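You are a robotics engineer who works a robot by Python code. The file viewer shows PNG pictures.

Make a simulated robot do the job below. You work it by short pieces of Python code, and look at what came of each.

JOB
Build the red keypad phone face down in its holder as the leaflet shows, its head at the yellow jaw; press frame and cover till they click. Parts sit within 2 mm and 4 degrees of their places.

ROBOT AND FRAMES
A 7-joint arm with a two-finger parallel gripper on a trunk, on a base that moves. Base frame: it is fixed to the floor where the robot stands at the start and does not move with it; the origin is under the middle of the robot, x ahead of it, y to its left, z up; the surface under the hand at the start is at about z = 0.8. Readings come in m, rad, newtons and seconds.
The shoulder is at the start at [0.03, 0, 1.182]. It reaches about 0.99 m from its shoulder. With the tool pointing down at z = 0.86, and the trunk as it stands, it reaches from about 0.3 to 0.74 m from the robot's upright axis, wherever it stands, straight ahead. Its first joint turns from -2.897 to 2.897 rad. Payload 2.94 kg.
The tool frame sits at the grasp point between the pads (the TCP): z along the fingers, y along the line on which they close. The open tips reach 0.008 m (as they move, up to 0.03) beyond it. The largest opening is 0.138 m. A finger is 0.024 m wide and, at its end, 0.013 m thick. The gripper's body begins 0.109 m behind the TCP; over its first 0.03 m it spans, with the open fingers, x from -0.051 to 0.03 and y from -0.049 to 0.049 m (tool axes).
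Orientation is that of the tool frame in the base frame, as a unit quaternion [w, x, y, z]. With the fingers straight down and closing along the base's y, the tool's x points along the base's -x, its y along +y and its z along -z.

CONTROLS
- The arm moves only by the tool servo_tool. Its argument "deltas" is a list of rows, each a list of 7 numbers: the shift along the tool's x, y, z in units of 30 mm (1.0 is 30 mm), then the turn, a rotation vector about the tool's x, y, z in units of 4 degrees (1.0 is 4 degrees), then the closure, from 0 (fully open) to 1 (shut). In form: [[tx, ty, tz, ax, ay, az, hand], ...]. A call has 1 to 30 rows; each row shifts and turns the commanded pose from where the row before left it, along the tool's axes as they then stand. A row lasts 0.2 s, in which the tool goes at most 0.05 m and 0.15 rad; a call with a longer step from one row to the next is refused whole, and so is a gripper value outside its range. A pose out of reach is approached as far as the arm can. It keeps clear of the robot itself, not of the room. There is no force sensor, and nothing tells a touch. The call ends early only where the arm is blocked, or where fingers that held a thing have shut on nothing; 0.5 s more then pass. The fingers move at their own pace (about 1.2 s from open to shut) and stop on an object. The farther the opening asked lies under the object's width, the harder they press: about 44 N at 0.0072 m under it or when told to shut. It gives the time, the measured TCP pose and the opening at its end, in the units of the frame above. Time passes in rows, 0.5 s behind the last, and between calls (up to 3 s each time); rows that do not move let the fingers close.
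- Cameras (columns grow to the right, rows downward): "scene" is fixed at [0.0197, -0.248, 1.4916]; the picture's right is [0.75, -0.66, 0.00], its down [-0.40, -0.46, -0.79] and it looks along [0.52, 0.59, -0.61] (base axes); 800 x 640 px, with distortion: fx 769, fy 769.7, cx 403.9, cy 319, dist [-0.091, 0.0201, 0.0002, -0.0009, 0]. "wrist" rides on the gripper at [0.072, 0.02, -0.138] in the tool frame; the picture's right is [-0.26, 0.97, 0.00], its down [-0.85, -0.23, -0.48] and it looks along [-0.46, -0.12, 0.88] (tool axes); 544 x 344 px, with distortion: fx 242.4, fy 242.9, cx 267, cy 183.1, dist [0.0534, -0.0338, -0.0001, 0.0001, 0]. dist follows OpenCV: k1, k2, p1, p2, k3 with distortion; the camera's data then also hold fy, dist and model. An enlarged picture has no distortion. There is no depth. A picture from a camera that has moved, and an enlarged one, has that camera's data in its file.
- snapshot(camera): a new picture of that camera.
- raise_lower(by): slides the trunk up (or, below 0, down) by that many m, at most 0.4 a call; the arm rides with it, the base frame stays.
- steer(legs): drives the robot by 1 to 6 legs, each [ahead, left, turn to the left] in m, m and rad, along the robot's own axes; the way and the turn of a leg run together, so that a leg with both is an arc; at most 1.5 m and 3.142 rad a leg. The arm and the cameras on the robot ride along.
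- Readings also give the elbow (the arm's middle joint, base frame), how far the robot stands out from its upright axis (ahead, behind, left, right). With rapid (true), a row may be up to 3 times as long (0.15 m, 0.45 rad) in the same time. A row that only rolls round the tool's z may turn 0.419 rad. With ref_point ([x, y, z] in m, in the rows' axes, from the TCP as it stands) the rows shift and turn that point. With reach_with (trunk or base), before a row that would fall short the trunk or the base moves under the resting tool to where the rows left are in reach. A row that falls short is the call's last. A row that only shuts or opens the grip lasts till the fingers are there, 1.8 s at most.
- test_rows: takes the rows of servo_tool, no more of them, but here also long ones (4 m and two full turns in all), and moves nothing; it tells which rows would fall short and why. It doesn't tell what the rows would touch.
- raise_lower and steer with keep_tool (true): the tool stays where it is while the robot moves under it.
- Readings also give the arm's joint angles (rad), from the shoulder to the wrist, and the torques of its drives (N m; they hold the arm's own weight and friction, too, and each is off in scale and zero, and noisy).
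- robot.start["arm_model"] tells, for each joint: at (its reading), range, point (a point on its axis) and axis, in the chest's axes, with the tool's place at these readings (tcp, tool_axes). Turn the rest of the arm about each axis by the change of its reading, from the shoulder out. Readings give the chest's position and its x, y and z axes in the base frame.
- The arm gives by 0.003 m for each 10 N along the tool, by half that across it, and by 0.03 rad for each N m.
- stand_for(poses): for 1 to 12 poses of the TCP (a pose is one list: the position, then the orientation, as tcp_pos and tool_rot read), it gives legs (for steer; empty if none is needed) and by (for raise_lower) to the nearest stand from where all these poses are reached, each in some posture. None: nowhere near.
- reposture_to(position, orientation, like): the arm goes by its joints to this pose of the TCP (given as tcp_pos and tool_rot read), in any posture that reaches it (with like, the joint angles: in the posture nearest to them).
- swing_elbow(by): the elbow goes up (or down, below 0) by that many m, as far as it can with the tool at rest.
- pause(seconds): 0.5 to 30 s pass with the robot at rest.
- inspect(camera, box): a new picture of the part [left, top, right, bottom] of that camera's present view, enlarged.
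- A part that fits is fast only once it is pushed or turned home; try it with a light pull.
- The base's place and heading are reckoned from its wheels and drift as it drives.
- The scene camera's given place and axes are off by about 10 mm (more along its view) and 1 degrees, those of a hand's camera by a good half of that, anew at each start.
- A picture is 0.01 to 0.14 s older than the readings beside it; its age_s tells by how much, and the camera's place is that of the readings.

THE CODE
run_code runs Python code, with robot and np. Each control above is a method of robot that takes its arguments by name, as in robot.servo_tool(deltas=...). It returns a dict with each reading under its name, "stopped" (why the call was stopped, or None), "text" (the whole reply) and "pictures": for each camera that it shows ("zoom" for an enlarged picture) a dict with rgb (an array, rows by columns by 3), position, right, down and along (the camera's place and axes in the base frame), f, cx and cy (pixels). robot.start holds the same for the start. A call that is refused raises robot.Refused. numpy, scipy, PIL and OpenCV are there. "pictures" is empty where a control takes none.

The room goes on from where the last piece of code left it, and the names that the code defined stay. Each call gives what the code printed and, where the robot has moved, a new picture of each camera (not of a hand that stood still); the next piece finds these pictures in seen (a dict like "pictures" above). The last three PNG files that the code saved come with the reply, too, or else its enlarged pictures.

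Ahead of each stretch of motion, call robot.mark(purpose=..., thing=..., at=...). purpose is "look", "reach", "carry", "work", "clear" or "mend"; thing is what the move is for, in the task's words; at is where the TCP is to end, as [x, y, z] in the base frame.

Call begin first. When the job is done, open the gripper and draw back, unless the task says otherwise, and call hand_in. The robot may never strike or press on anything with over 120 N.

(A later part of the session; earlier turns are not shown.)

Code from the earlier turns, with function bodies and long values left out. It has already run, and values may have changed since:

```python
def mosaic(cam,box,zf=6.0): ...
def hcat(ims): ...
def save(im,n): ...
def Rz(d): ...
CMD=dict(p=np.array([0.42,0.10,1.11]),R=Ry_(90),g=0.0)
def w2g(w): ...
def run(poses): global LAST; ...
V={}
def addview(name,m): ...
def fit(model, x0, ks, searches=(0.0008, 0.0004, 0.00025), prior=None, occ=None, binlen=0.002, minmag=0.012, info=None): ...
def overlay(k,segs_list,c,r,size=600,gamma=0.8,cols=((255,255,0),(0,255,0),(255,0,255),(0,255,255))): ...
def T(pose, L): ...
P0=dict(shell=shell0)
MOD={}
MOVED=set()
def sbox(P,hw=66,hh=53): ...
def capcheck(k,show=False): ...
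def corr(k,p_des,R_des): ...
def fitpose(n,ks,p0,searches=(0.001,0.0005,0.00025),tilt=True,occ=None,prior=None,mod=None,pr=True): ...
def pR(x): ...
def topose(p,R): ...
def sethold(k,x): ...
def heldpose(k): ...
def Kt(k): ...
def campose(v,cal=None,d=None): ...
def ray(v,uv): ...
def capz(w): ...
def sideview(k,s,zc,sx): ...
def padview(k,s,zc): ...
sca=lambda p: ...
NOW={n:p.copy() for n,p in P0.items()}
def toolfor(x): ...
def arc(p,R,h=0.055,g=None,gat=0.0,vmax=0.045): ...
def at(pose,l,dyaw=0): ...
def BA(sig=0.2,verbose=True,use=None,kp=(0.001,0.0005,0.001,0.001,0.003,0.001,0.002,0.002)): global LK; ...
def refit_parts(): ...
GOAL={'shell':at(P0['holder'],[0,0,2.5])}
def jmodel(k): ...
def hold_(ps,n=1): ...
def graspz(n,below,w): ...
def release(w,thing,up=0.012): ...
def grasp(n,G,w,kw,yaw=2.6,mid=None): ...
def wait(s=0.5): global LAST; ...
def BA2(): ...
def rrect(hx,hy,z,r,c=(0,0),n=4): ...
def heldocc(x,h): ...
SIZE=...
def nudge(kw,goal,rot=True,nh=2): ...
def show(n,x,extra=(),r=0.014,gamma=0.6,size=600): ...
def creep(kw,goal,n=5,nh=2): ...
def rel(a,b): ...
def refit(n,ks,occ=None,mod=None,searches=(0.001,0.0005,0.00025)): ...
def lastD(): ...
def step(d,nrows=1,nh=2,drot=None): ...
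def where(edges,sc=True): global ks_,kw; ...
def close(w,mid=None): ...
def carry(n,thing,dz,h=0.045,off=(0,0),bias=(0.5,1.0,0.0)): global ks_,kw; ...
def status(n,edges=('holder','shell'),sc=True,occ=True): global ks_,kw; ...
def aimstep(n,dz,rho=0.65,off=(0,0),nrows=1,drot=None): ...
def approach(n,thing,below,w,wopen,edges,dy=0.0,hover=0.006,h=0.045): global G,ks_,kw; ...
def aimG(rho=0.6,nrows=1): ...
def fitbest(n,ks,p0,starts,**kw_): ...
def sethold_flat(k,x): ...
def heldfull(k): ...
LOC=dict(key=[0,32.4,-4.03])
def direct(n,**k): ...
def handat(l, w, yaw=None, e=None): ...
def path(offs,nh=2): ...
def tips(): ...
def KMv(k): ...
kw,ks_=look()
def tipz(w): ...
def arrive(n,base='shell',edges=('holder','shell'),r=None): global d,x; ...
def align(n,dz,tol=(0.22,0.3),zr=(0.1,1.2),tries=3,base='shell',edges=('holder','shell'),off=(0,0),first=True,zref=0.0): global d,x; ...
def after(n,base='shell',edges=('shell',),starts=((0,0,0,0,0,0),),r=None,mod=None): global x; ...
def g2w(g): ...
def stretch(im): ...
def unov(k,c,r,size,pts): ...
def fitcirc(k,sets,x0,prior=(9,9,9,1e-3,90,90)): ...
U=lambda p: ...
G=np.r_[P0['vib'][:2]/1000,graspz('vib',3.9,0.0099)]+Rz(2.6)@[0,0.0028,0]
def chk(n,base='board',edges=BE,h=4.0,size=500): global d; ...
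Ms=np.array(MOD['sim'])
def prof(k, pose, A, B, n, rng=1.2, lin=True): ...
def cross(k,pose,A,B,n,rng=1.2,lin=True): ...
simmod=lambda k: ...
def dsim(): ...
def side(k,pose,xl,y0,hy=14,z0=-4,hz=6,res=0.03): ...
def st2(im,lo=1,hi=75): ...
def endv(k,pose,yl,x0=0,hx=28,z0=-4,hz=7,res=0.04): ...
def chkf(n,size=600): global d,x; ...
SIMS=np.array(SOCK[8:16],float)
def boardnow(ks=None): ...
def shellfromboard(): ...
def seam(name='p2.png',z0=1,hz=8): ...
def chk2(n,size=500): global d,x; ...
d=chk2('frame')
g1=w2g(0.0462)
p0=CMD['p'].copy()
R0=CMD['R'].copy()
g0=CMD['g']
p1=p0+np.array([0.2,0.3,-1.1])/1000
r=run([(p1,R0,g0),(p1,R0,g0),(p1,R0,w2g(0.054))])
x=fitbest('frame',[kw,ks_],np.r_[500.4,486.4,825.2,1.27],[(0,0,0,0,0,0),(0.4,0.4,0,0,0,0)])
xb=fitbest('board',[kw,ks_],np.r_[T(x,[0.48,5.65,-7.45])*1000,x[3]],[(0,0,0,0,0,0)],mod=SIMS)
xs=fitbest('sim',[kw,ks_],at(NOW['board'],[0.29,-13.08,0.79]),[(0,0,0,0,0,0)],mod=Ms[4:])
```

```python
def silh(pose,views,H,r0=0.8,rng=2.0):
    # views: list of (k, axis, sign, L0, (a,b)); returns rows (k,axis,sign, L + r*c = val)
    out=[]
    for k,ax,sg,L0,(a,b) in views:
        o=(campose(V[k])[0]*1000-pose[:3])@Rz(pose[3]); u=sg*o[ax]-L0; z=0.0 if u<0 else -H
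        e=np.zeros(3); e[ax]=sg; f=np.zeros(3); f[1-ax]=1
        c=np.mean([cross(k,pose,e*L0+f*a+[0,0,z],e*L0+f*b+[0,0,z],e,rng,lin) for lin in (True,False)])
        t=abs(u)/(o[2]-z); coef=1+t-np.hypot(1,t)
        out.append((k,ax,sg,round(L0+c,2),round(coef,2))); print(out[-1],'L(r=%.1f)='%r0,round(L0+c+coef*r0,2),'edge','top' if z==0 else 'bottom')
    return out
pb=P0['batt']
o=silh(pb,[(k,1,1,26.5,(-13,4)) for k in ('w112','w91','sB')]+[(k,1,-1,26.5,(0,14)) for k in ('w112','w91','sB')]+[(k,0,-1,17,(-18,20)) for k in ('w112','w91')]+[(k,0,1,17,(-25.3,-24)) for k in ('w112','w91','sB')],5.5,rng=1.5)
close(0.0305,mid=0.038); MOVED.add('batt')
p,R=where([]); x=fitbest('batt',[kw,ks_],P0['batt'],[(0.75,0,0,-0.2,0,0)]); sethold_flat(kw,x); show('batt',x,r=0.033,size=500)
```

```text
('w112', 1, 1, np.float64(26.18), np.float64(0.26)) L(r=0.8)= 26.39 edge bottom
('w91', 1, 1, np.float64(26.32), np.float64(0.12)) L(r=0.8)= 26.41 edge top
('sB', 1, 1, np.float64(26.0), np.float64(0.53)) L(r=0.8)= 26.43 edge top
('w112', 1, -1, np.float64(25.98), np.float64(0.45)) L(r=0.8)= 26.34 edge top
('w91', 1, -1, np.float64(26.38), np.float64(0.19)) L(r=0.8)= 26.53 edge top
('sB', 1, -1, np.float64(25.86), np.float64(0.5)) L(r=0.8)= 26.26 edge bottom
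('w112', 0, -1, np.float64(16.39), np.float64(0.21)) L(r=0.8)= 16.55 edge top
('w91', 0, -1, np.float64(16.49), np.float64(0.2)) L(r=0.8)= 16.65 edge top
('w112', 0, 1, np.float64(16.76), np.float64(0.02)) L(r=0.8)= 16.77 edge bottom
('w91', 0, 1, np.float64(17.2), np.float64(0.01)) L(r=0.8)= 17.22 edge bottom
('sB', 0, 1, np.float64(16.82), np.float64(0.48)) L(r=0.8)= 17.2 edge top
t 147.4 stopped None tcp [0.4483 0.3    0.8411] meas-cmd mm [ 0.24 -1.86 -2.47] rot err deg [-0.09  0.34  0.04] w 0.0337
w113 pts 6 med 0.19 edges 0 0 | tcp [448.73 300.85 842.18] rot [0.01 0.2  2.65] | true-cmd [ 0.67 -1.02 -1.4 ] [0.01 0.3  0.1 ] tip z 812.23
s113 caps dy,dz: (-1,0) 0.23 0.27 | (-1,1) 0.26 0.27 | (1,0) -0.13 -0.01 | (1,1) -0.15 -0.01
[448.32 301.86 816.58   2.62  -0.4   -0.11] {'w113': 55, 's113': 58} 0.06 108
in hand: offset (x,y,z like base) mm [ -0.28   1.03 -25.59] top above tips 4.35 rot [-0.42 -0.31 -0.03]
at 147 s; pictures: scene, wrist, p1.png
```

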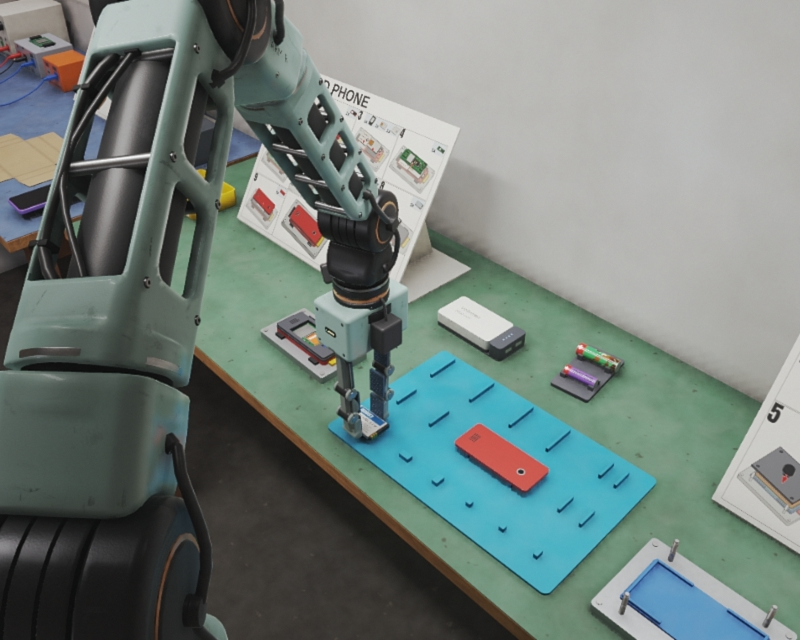

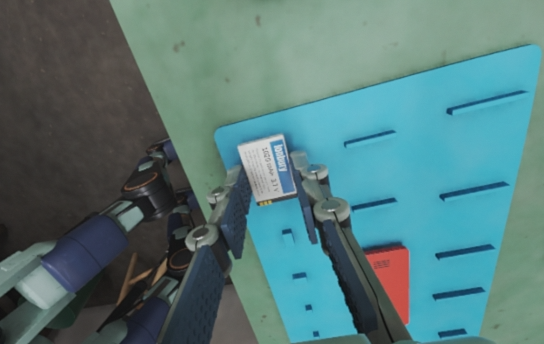

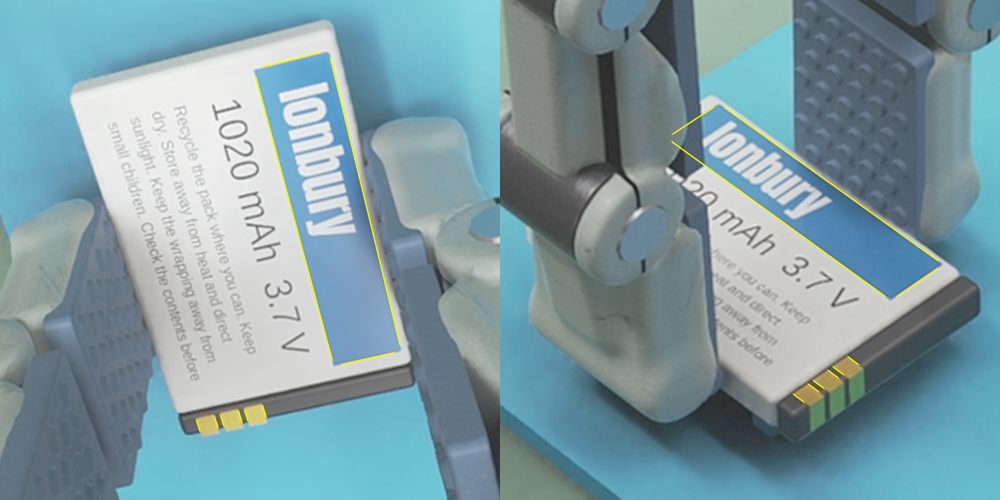

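```python
LOC['batt']=np.array([-0.29,4.0,-0.25]); GOAL['batt']=at(NOW['frame'],LOC['batt'])
GOAL['batt'][3]-=0.1
carry('batt','battery',7.6,h=0.025,bias=(0.1,-0.4,-0.9))
def chkb(size=500):
    global x,d
    where(['holder']); oc=heldocc(heldpose(kw),np.array(SIZE['batt'])+.9)
    xf=fitpose('frame',[kw,ks_],NOW['frame'],(0.001,0.0005,0.00025),occ=oc,prior=[3,3,.001,3,.001,.001]); NOW['frame']=xf[:4].copy(); NOW['shell']=np.r_[xf[:2],818.97,xf[3]]
    GOAL['batt']=at(NOW['frame'],LOC['batt']); x=fitpose('batt',[kw,ks_],heldfull(kw),(0.0006,0.0003,0.0002)); sethold_flat(kw,x)
    d=rel(np.r_[T(x,[0,0,-5])*1000+[0,0,5],x[3]],GOAL['batt']); t=tips(); print('=== bottom off',d,'over mouth',round(d[2]-5.75,2),'tips over frame',round(t[2]-6.23,2))
    show('batt',x,[T(NOW['frame'],MOD['frame'])],r=0.04,size=size,gamma=0.8); return d
d=chkb(700)
```

```text
t 149.6 stopped None tcp [0.5018 0.491  0.8576] meas-cmd mm [ 1.61  1.34 -1.45] rot err deg [0.08 0.08 0.09] w 0.0337
tau [-0.63, -26.19, -2.69, -7.82, -0.18, -0.11, -0.13]
w114 pts 13 med 0.16 edges 60 0.07 | tcp [501.43 490.37 857.44] rot [0.02 0.05 1.34] | true-cmd [ 1.24  0.71 -1.61] [0.02 0.05 0.13] tip z 827.49
s114 caps dy,dz: (-1,0) 0.14 0.16 | (-1,1) 0.23 0.05 | (1,0) 0.03 0.14 | (1,1) 0.06 0.10
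w114 pts 13 med 0.16 edges 60 0.09 | tcp [501.44 490.38 857.46] rot [0.01 0.06 1.33] | true-cmd [ 1.25  0.72 -1.59] [0.01 0.06 0.13] tip z 827.51
s114 caps dy,dz: (-1,0) 0.14 0.18 | (-1,1) 0.20 0.08 | (1,0) 0.02 0.16 | (1,1) 0.01 0.14
frame [500.36 486.34 825.2    1.26   0.     0.  ] sd [0.01 0.01 0.   0.01 0.   0.  ] {'w114': 110, 's114': 125} med 0.11 inl 1.0
batt [501.12 491.38 831.95   1.28  -0.08  -0.15] sd [0.01 0.02 0.03 0.03 0.06 0.13] {'w114': 55, 's114': 67} med 0.08 inl 1.0
in hand: offset (x,y,z like base) mm [ -0.27   1.   -25.5 ] top above tips 4.45 rot [-0.09 -0.21 -0.05]
tips in shell [1.14 4.02 8.54]
=== bottom off [1.17 1.01 7.   0.02] over mouth 1.25 tips over frame 2.31
at 150 s; pictures: scene, wrist, p1.png
```

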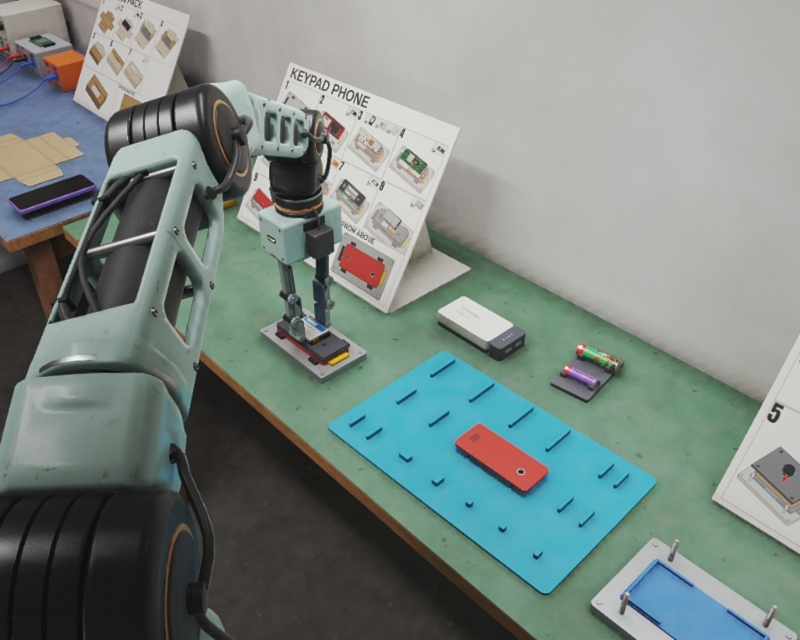

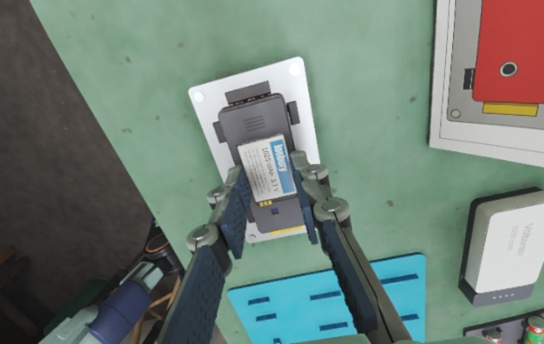

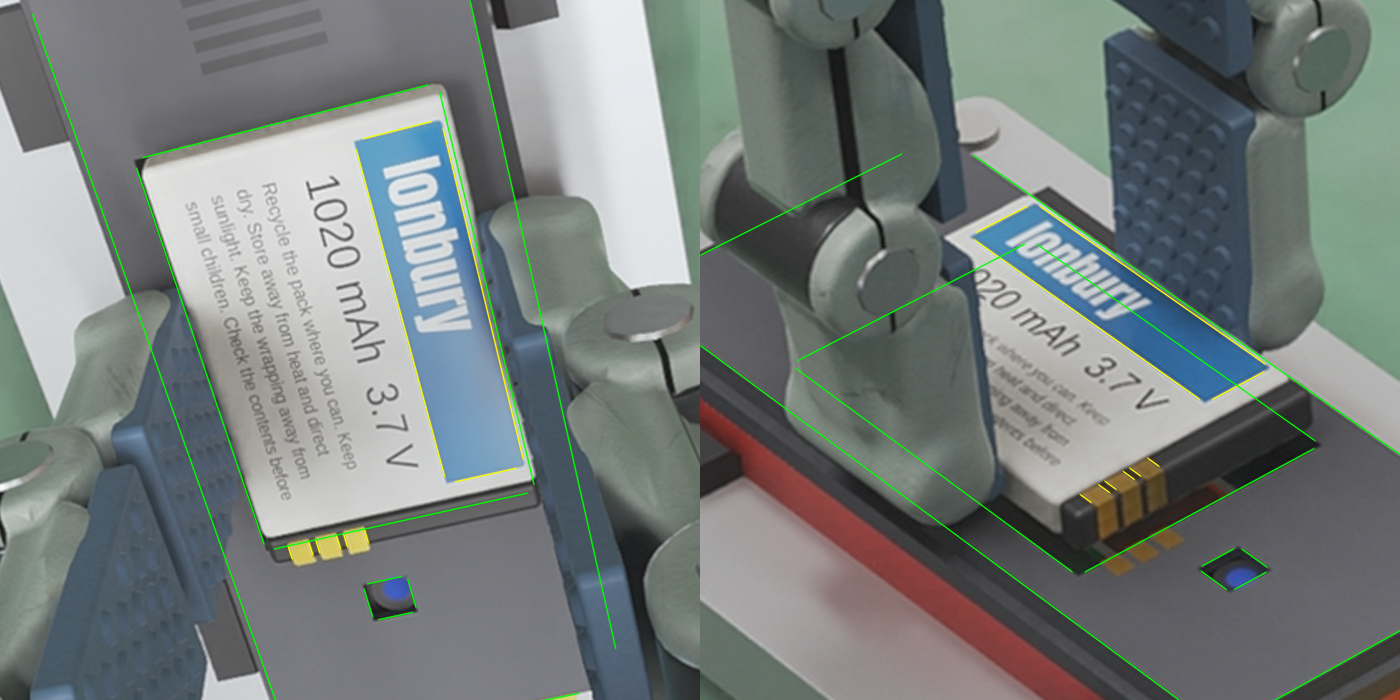

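```python
step([-0.8,-0.78,-1.3],1,nh=3); d=chkb()
```

```text
step [-0.8  -0.78 -1.3 ] [0. 0. 0.]
t 150.4 stopped None tcp [0.5017 0.4894 0.8571] meas-cmd mm [ 2.31  0.52 -0.65] rot err deg [ 0.08 -0.08  0.09] w 0.0337
tau [-0.1, -25.51, -2.58, -8.01, -0.15, -0.07, -0.11]
w115 pts 13 med 0.11 edges 60 0.1 | tcp [500.74 489.79 856.39] rot [0.01 0.02 1.37] | true-cmd [ 1.36  0.92 -1.35] [0.01 0.02 0.16] tip z 826.45
s115 caps dy,dz: (-1,0) 0.05 -0.10 | (-1,1) 0.14 -0.13 | (1,0) -0.13 -0.10 | (1,1) -0.13 -0.04
frame [500.39 486.35 825.2    1.3   -0.     0.  ] sd [0.01 0.01 0.   0.01 0.   0.  ] {'w115': 111, 's115': 103} med 0.11 inl 1.0
batt [500.45 490.85 831.03   1.34  -0.12  -0.19] sd [0.01 0.02 0.03 0.03 0.07 0.13] {'w115': 54, 's115': 67} med 0.08 inl 1.0
in hand: offset (x,y,z like base) mm [ -0.26   1.05 -25.37] top above tips 4.58 rot [-0.13 -0.21 -0.03]
tips in shell [0.42 3.44 7.48]
=== bottom off [0.46 0.48 6.08 0.04] over mouth 0.33 tips over frame 1.25
at 150 s; pictures: scene, wrist, p1.png
```

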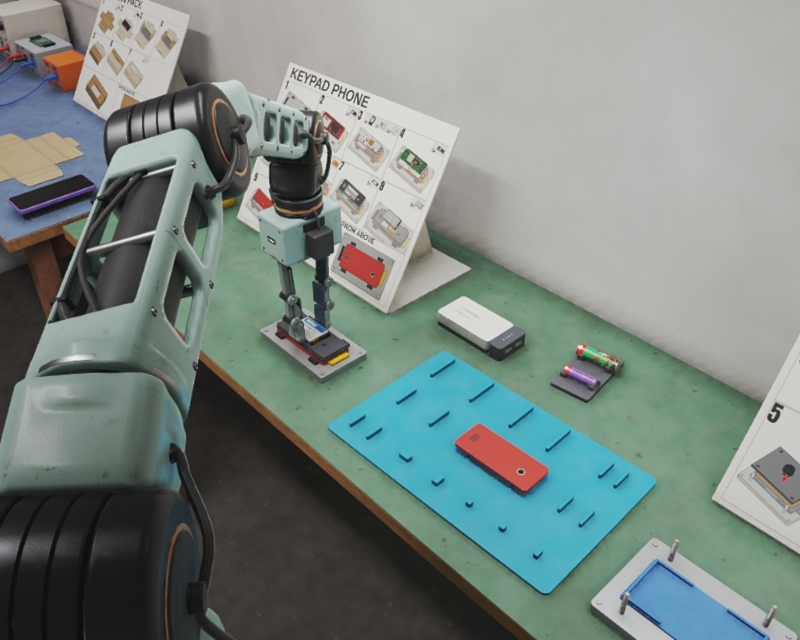

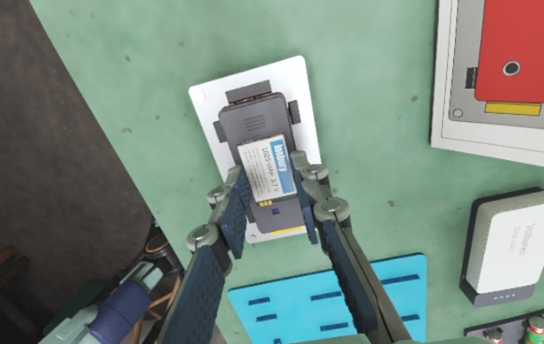

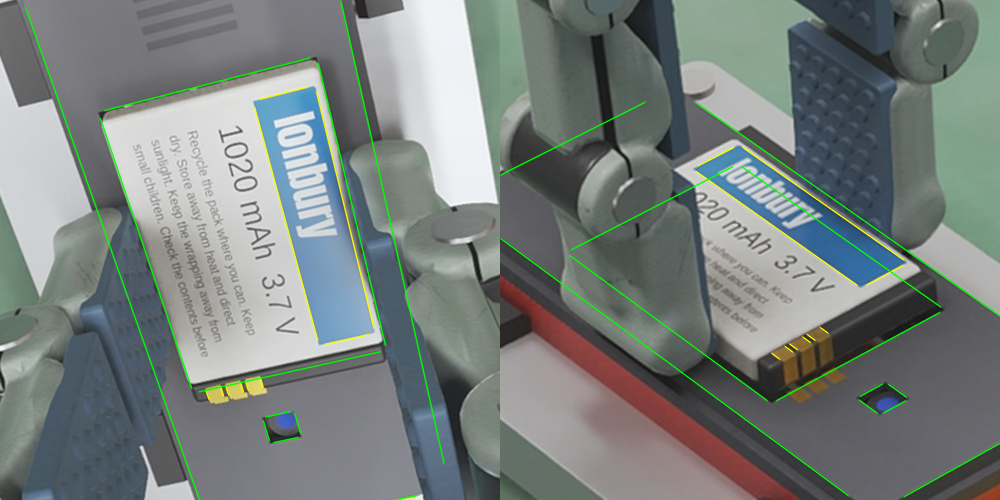

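```python
step([-0.38,-0.42,-1.0],1,nh=2); d=chkb()
```

```text
step [-0.38 -0.42 -1.  ] [0. 0. 0.]
t 151.1 stopped None tcp [0.5003 0.4888 0.8552] meas-cmd mm [ 1.29  0.34 -1.55] rot err deg [ 0.08 -0.08  0.09] w 0.0337
tau [-0.18, -25.11, -2.78, -8.24, -0.24, 0.06, -0.06]
w116 pts 13 med 0.2 edges 59 0.15 | tcp [499.74 488.39 855.6 ] rot [ 0.12 -0.02  1.37] | true-cmd [ 0.74 -0.07 -1.14] [ 0.12 -0.02  0.16] tip z 825.66
s116 caps dy,dz: (-1,0) -0.02 -0.11 | (-1,1) 0.04 -0.20 | (1,0) -0.25 -0.16 | (1,1) -0.28 -0.12
frame [500.31 486.24 825.2    1.23   0.     0.  ] sd [0.01 0.01 0.   0.01 0.   0.  ] {'w116': 114, 's116': 115} med 0.14 inl 1.0
batt [499.45 489.43 830.08   1.33   0.08  -0.13] sd [0.01 0.02 0.03 0.03 0.07 0.13] {'w116': 55, 's116': 67} med 0.08 inl 0.96
in hand: offset (x,y,z like base) mm [ -0.28   0.99 -25.53] top above tips 4.42 rot [-0.04 -0.11 -0.04]
tips in shell [-0.51  2.23  6.69]
=== bottom off [-0.49 -0.78  5.13  0.1 ] over mouth -0.62 tips over frame 0.46
at 151 s; pictures: scene, wrist, p1.png
```

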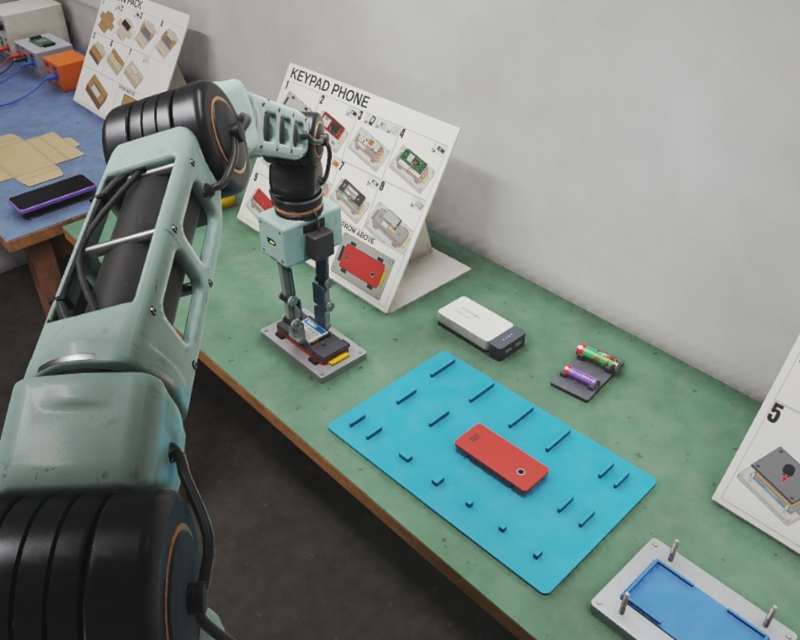

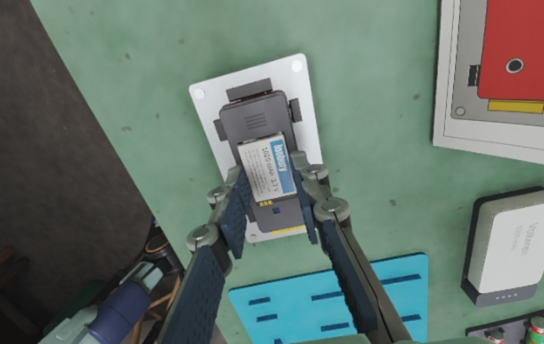

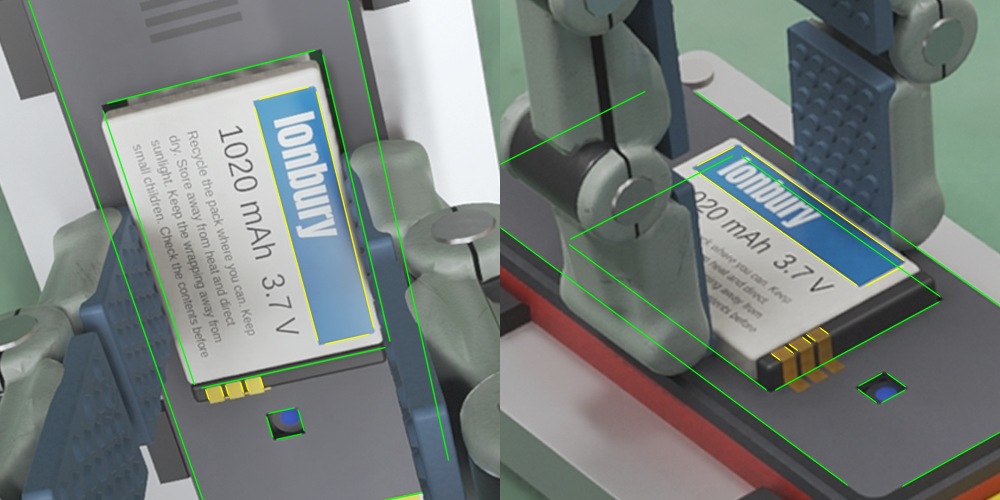

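```python
release(0.037,'battery')
where(['holder']); xf=fitpose('frame',[kw,ks_],NOW['frame'],(0.0006,0.0004,0.00025),mod=np.array(MOD['frame'])[[0,1,2,3,8,9,10,11]]); NOW['frame']=xf[:4].copy()
GOAL['batt']=at(NOW['frame'],LOC['batt'])
x=fitbest('batt',[kw,ks_],GOAL['batt'],[(0,0,0,0,0,0),(-0.4,-0.3,0,0,0,0),(0.3,0.3,0,0,0,0),(-0.3,-0.2,2.8,0,-6,0)]); print('batt in frame',rel(x,NOW['frame']),x[4:].round(2)); NOW['batt']=x[:4].copy()
show('batt',x,[],r=0.04,size=700,gamma=0.8)
```

```text
t 151.7 stopped None tcp [0.5004 0.4888 0.8548] meas-cmd mm [ 1.39  0.34 -1.95] rot err deg [ 0.08 -0.08  0.09] w 0.0374
w117 pts 13 med 0.2 edges 65 0.13 | tcp [499.9  488.38 855.19] rot [ 0.1  -0.04  1.36] | true-cmd [ 0.9  -0.08 -1.56] [ 0.1  -0.04  0.16] tip z 825.17
s117 caps dy,dz: (-1,0) -0.15 -0.19 | (-1,1) -0.16 -0.27 | (1,0) -0.08 -0.20 | (1,1) -0.15 -0.18
frame [500.36 486.24 825.1    1.24   0.01   0.06] sd [0.01 0.01 0.01 0.01 0.02 0.03] {'w117': 118, 's117': 116} med 0.11 inl 1.0
[499.88 490.04 824.34   1.08   0.05  -4.16] {'w117': 72, 's117': 69} 0.15 124
[499.84 489.94 824.8    1.14   0.22   0.16] {'w117': 72, 's117': 70} 0.08 137
[499.88 490.05 824.33   1.09   0.1   -4.2 ] {'w117': 72, 's117': 68} 0.15 124
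[499.96 490.39 826.37   1.67  -6.86  -4.04] {'w117': 64, 's117': 42} 0.26 82
batt in frame [-0.44  3.71 -0.29 -0.1 ] [0.22 0.16]
at 152 s; pictures: scene, wrist, p1.png
```

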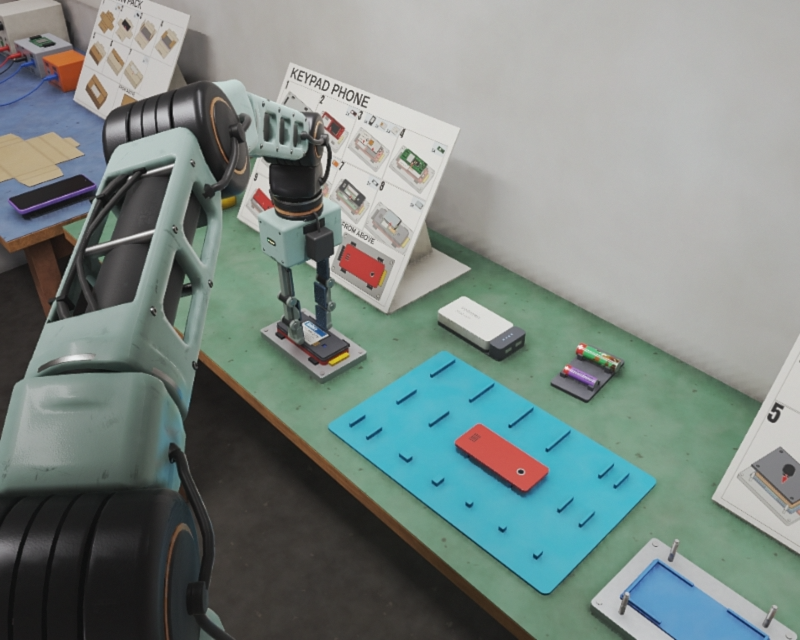

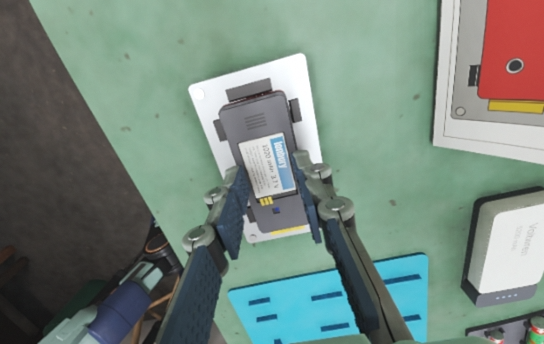

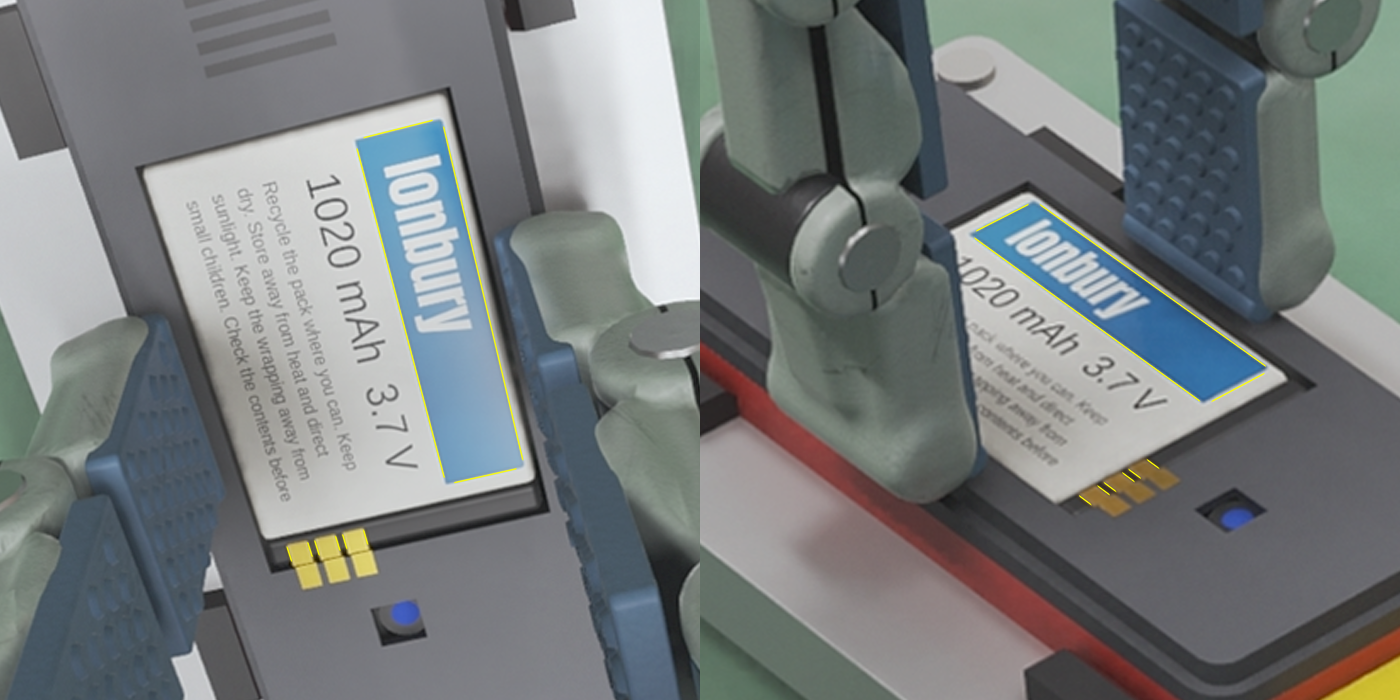

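```python
NOW['frame'][2]=825.2; NOW['shell']=np.r_[NOW['frame'][:2],818.97,NOW['frame'][3]]
EM=np.array([0.4,-0.1,-0.9])
approach('cover','cover',4.5,0.049,0.058,['cover'],dy=0.0,hover=0.0,h=0.03)
pc=P0['cover']; print(pc, np.array(MOD['cover']).shape)
o=silh(pc,[(k,1,1,57,(-12,12)) for k in (kw,'w74','w86','w100','sF')]+[(k,1,-1,57,(-12,12)) for k in (kw,'w74','w86','w65','sF')]+[(k,0,-1,24.5,(36,48)) for k in (kw,'w100','w74')]+[(k,0,-1,24.5,(-48,-38)) for k in (kw,'w65')]+[(k,0,1,24.5,(36,48)) for k in (kw,'w74','sF')]+[(k,0,1,24.5,(-48,-38)) for k in (kw,'w65','sF')],4.65,r0=0.5,rng=1.5)
```

```text
t 154.8 stopped None tcp [0.535  0.1438 0.844 ] meas-cmd mm [ 2.2  -1.67  2.06] rot err deg [ 0.24  0.19 -0.12] w 0.0582
w118 pts 8 med 0.17 edges 88 0.07 | tcp [534.1  144.75 844.21] rot [0.24 0.09 2.37] | true-cmd [ 1.3  -0.72  2.26] [ 0.24  0.19 -0.18] tip z 814.78
w118 caps dy,dz: (-1,0) -0.15 0.01 | (-1,1) -0.16 -0.03 | (1,0) 0.16 -0.03 | (1,1) 0.18 -0.02
s118 caps dy,dz: (-1,0) -0.17 -0.11 | (-1,1) -0.22 -0.09 | (1,0) 0.07 -0.16 | (1,1) 0.04 -0.08
off grasp [ 0.9  -0.62  3.16]
[533.1998 145.3693 815.6524   2.6134] (48, 2, 3)
('w118', 1, 1, np.float64(56.8), np.float64(0.11)) L(r=0.5)= 56.85 edge bottom
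('w74', 1, 1, np.float64(57.04), np.float64(0.04)) L(r=0.5)= 57.07 edge bottom
('w86', 1, 1, np.float64(56.11), np.float64(0.25)) L(r=0.5)= 56.23 edge bottom
('w100', 1, 1, np.float64(56.73), np.float64(0.13)) L(r=0.5)= 56.79 edge bottom
('sF', 1, 1, np.float64(57.02), np.float64(0.45)) L(r=0.5)= 57.25 edge top
('w118', 1, -1, np.float64(56.54), np.float64(0.52)) L(r=0.5)= 56.79 edge top
('w74', 1, -1, np.float64(56.49), np.float64(0.49)) L(r=0.5)= 56.74 edge top
('w86', 1, -1, np.float64(56.5), np.float64(0.58)) L(r=0.5)= 56.79 edge top
('w65', 1, -1, np.float64(56.6), np.float64(0.35)) L(r=0.5)= 56.77 edge top
('sF', 1, -1, np.float64(56.75), np.float64(0.36)) L(r=0.5)= 56.93 edge bottom
('w118', 0, -1, np.float64(24.39), np.float64(0.23)) L(r=0.5)= 24.51 edge top
('w100', 0, -1, np.float64(24.3), np.float64(0.5)) L(r=0.5)= 24.54 edge top
('w74', 0, -1, np.float64(23.48), np.float64(0.18)) L(r=0.5)= 23.57 edge bottom
('w118', 0, -1, np.float64(24.42), np.float64(0.23)) L(r=0.5)= 24.54 edge top
('w65', 0, -1, np.float64(23.51), np.float64(0.18)) L(r=0.5)= 23.6 edge bottom
('w118', 0, 1, np.float64(24.46), np.float64(0.02)) L(r=0.5)= 24.48 edge top
('w74', 0, 1, np.float64(24.33), np.float64(0.38)) L(r=0.5)= 24.52 edge top
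('sF', 0, 1, np.float64(24.28), np.float64(0.53)) L(r=0.5)= 24.55 edge top
('w118', 0, 1, np.float64(24.43), np.float64(0.02)) L(r=0.5)= 24.44 edge top
('w65', 0, 1, np.float64(24.3), np.float64(0.39)) L(r=0.5)= 24.49 edge top
('sF', 0, 1, np.float64(24.26), np.float64(0.53)) L(r=0.5)= 24.52 edge top
at 155 s; pictures: scene, wrist, p1.png
```

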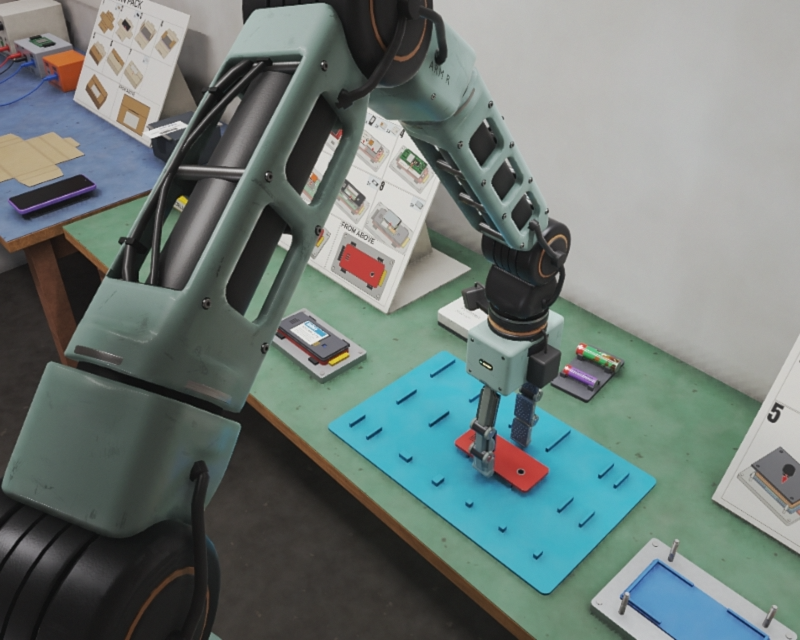

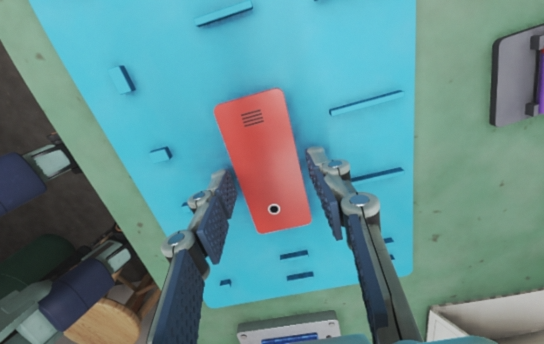

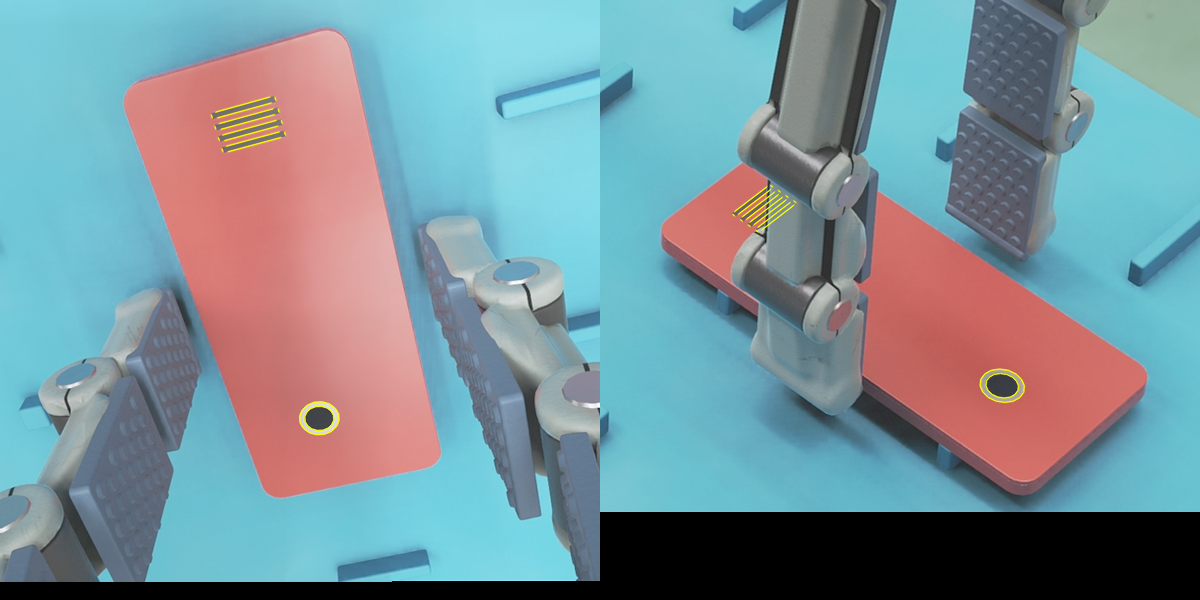

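```python
step([-0.65,0.65,-2.45],1,nh=2)
p,R=where(['cover']); d=(p-G)*1000; print('off grasp',d.round(2)); show('cover',NOW['cover'],r=0.07,size=400)
```

```text
step [-0.65  0.65 -2.45] [0. 0. 0.]
t 155.5 stopped None tcp [0.5328 0.1456 0.8413] meas-cmd mm [ 0.65 -0.52  1.81] rot err deg [ 0.16  0.27 -0.12] w 0.0582
tau [-0.18, -20.97, -2.54, -5.84, -0.16, -0.04, -0.11]
w119 pts 8 med 0.15 edges 88 0.07 | tcp [533.26 145.47 841.11] rot [0.22 0.09 2.36] | true-cmd [ 1.11 -0.65  1.62] [ 0.22  0.19 -0.19] tip z 811.68
s119 caps dy,dz: (-1,0) -0.23 -0.13 | (-1,1) -0.25 -0.15 | (1,0) -0.02 -0.19 | (1,1) -0.04 -0.19
off grasp [0.06 0.1  0.07]
at 156 s; pictures: scene, wrist, p1.png
```

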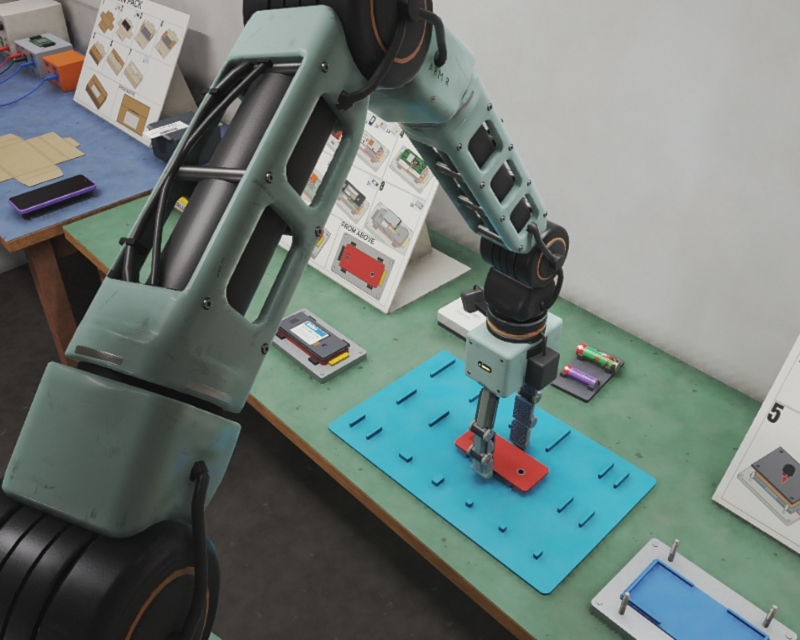

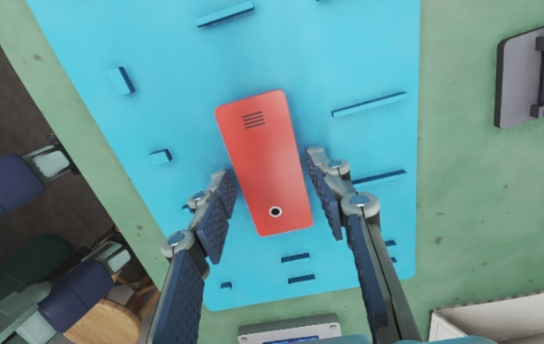

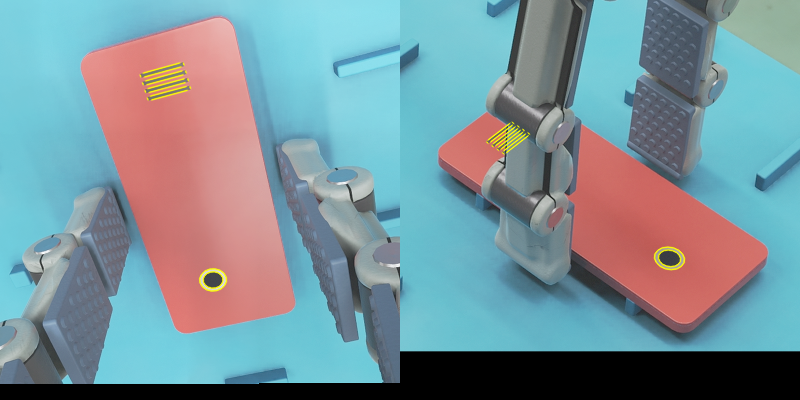

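```python
close(0.043,mid=0.052); MOVED.add('cover')
p,R=where([])
MC=np.array(MOD['cover'])-[0,0.24,0]; MOD['cover']=MC
MCw=np.concatenate([MC,[[(-24.4,-49,0),(-24.4,49,0)],[(24.45,-49,0),(24.45,49,0)],[(-16,-56.77,0),(16,-56.77,0)]]])
MCs=np.concatenate([MC,[[(24.25,-49,0),(24.25,49,0)],[(-16,56.76,0),(16,56.76,0)]]])
covmod=lambda k: MCw if k[0]=='w' else MCs
x=fitbest('cover',[kw,ks_],at(P0['cover'],[0,0.24,0]),[(0,0,0,-0.2,0,0),(0,0,0,0,0,0)],mod=covmod); sethold_flat(kw,x); show('cover',x,[T(x,MCw[48:])],r=0.068,size=500)
```

```text
t 156.9 stopped None tcp [0.533  0.1456 0.8413] meas-cmd mm [ 0.85 -0.52  1.81] rot err deg [0.24 0.19 0.21] w 0.0489
w120 pts 6 med 0.23 edges 0 0 | tcp [533.45 145.52 841.18] rot [0.22 0.1  2.83] | true-cmd [ 1.3  -0.6   1.69] [0.22 0.21 0.28] tip z 811.29
s120 caps dy,dz: (-1,0) 0.07 -0.09 | (-1,1) 0.04 -0.13 | (1,0) -0.43 -0.24 | (1,1) -0.48 -0.22
[533.42 145.64 815.7    2.62  -0.02   0.1 ] {'w120': 212, 's120': 72} 0.1 278
[533.42 145.64 815.7    2.62  -0.02   0.1 ] {'w120': 212, 's120': 72} 0.1 278
in hand: offset (x,y,z like base) mm [  0.02   0.02 -25.48] top above tips 4.42 rot [-0.25  0.   -0.21]
at 157 s; pictures: scene, wrist, p1.png
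```

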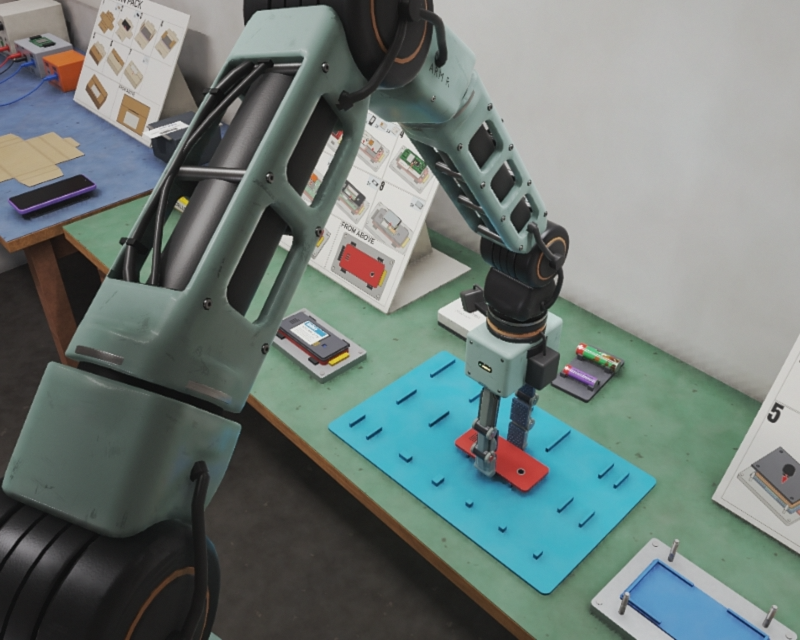

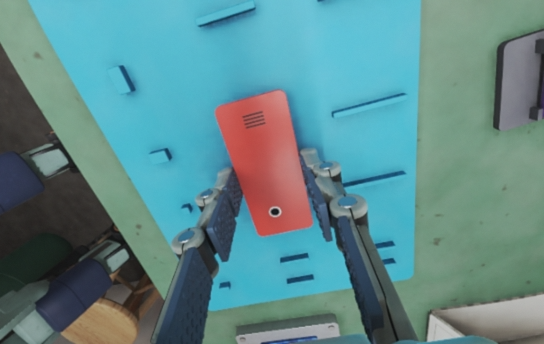

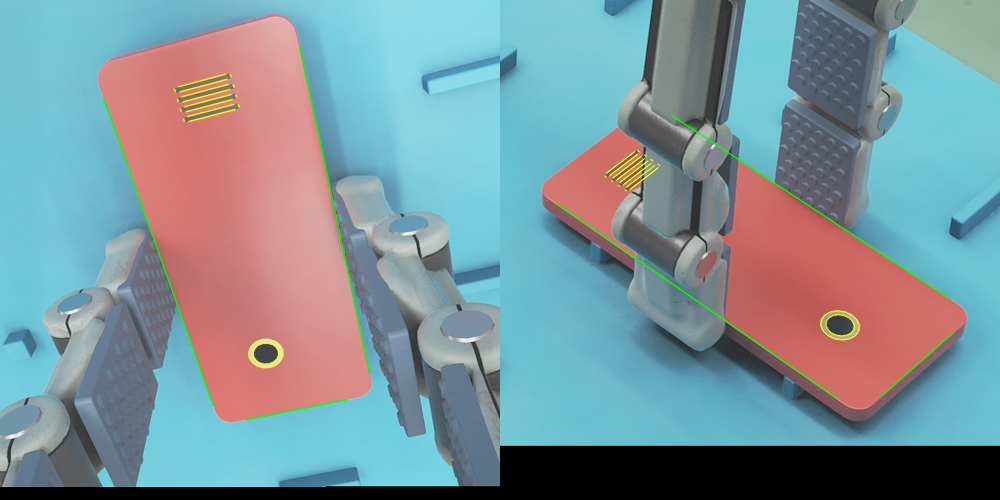

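```python
LOC['cover']=np.array([0,0,1.3]); GOAL['cover']=at(NOW['frame'],LOC['cover']); GOAL['cover'][3]-=0.1
carry('cover','cover',5.3,h=0.035,bias=(0.5,-0.1,-0.4))
FRV=np.array([[(-24.5,-49,-3.35),(-24.5,-17,-3.35)],[(-24.5,-49,-6.23),(-24.5,-17,-6.23)],[(-24.5,34,-6.23),(-24.5,49,-6.23)],[(-17,-57,-3.35),(17,-57,-3.35)],[(-17,-57,-6.23),(17,-57,-6.23)]])
def phone(ref=None):
    I={}; x=fit(lambda x,k:T(x,FRV[[1,2,4]]),np.r_[NOW['frame'],0,0],[ref or ks_],(0.001,0.0005,0.0003),info=I,binlen=0.0015,minmag=0.012,prior=[3,3,.001,1,.001,.001]); return x[:4],I
PH0=phone('s117')[0]-np.array([500.36,486.24,825.2,1.24]); PH1=phone('s111')[0]-np.array([500.37,486.29,825.2,1.27]); print('seam bias',PH0.round(2),PH1.round(2)); PHB=(PH0+PH1)/2
def chkc(size=600):
    global x,d
    where(['holder']); xf,I=phone(); NOW['frame']=xf-PHB; NOW['frame'][2]=825.2; NOW['shell']=np.r_[NOW['frame'][:2],818.97,NOW['frame'][3]]; print('phone',NOW['frame'].round(2),I['n'])
    GOAL['cover']=at(NOW['frame'],LOC['cover']); x=fitpose('cover',[kw,ks_],heldfull(kw),(0.0006,0.0003,0.0002),mod=covmod); sethold_flat(kw,x)
    d=rel(x,GOAL['cover']); print('=== off',d,'tilt',x[4:].round(2))
    show('cover',x,[T(NOW['frame'],FRV)],r=0.068,size=size,gamma=0.7); return d
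d=chkc(700)
```

```text
t 160.3 stopped None tcp [0.4999 0.4839 0.8571] meas-cmd mm [ 0.06 -2.42 -0.58] rot err deg [ 0.08 -0.08  0.11] w 0.0489
tau [0.26, -25.33, -2.55, -7.9, -0.11, -0.08, -0.16]
w121 pts 13 med 0.2 edges 52 0.17 | tcp [499.42 484.02 857.03] rot [ 0.2  -0.03  1.45] | true-cmd [-0.42 -2.3  -0.65] [ 0.2  -0.03  0.1 ] tip z 827.14
s121 caps dy,dz: (-1,0) -0.03 -0.23 | (-1,1) 0.17 -0.26 | (1,0) -0.37 -0.18 | (1,1) -0.38 -0.21
seam bias [-0.02  0.11  0.   -0.08] [ 0.02  0.15  0.   -0.  ]
w121 pts 13 med 0.21 edges 51 0.26 | tcp [499.42 484.02 857.03] rot [ 0.2  -0.04  1.45] | true-cmd [-0.42 -2.3  -0.65] [ 0.2  -0.03  0.1 ] tip z 827.13
s121 caps dy,dz: (-1,0) -0.02 -0.24 | (-1,1) -0.03 -0.31 | (1,0) -0.37 -0.18 | (1,1) -0.39 -0.20
phone [500.56 486.34 825.2    1.25] {'s121': 54}
cover [499.43 484.14 831.57   1.22  -0.12  -0.07] sd [0.01 0.01 0.02 0.01 0.02 0.05] {'w121': 212, 's121': 79} med 0.09 inl 0.89
in hand: offset (x,y,z like base) mm [  0.     0.03 -25.45] top above tips 4.44 rot [-0.32 -0.03 -0.22]
=== off [-1.17 -2.17  5.07 -0.03] tilt [-0.12 -0.07]
at 160 s; pictures: scene, wrist, p1.png
```

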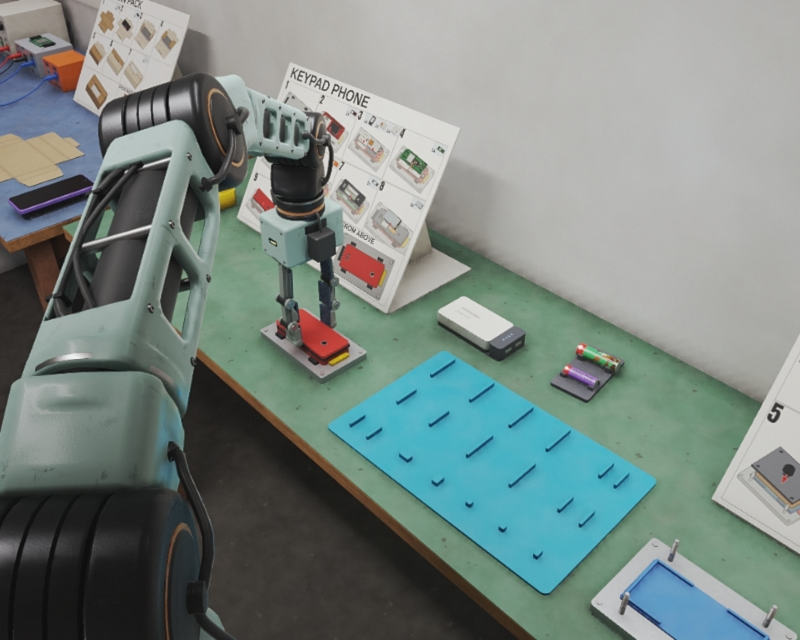

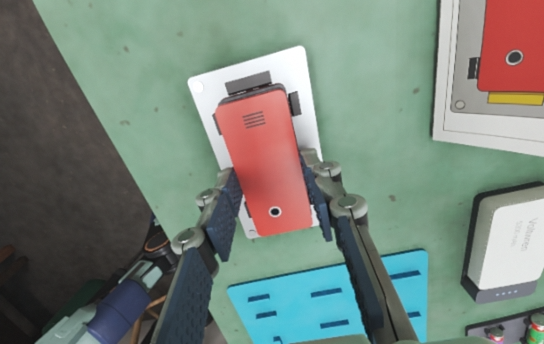

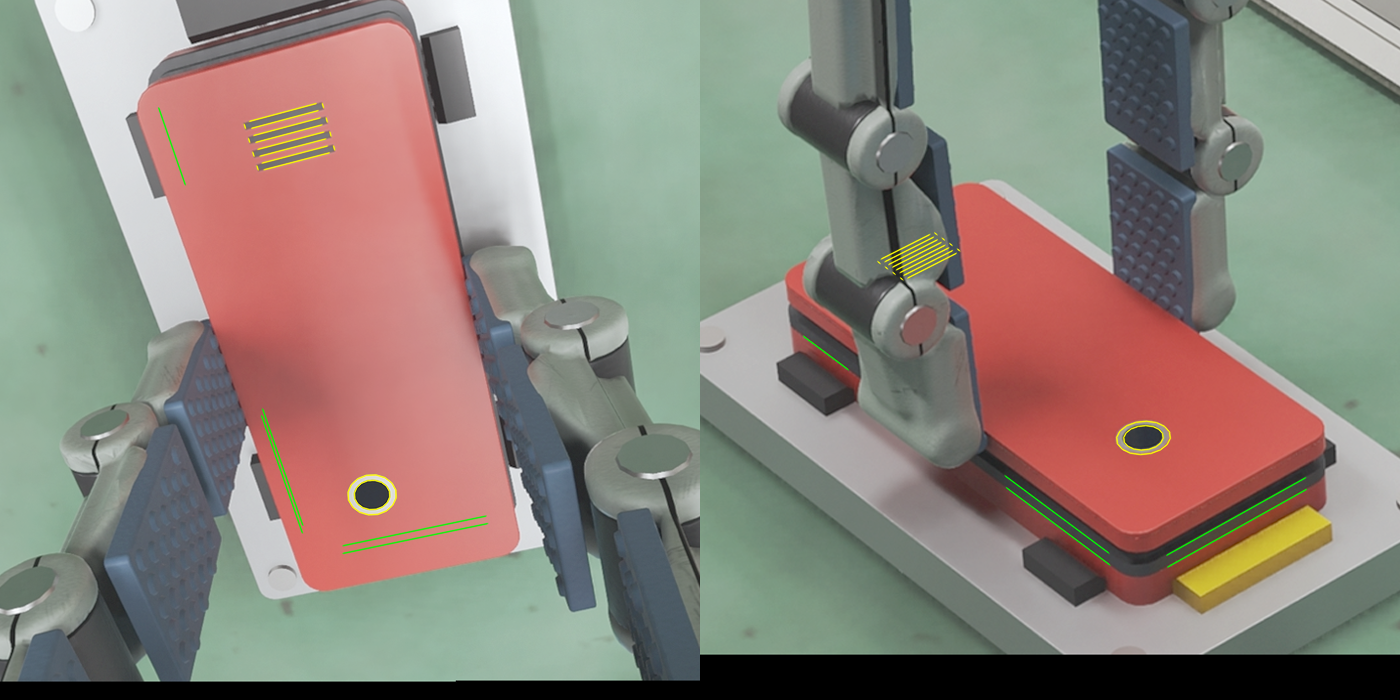

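```python
step([0.98,1.75,-1.45],1,nh=3); d=chkc(500)
```

```text
step [ 0.98  1.75 -1.45] [0. 0. 0.]
t 161.2 stopped None tcp [0.4997 0.4866 0.855 ] meas-cmd mm [-1.12 -1.47 -1.23] rot err deg [ 0.08 -0.08  0.11] w 0.0489
tau [-0.23, -25.43, -2.77, -8.06, -0.16, 0.02, -0.09]
w122 pts 13 med 0.17 edges 54 0.18 | tcp [499.46 486.21 855.52] rot [ 0.23 -0.06  1.46] | true-cmd [-1.36 -1.87 -0.71] [ 0.23 -0.05  0.11] tip z 825.63
s122 caps dy,dz: (-1,0) 0.16 -0.18 | (-1,1) 0.17 -0.24 | (1,0) -0.26 -0.09 | (1,1) -0.20 -0.17
phone [500.56 486.34 825.2    1.24] {'s122': 53}
cover [499.5  486.37 830.13   1.25  -0.03  -0.15] sd [0.01 0.01 0.02 0.01 0.02 0.06] {'w122': 212, 's122': 79} med 0.14 inl 0.92
in hand: offset (x,y,z like base) mm [  0.02   0.06 -25.4 ] top above tips 4.5 rot [-0.26 -0.09 -0.21]
=== off [-1.05  0.05  3.63  0.  ] tilt [-0.03 -0.15]
at 161 s; pictures: scene, wrist, p1.png
```

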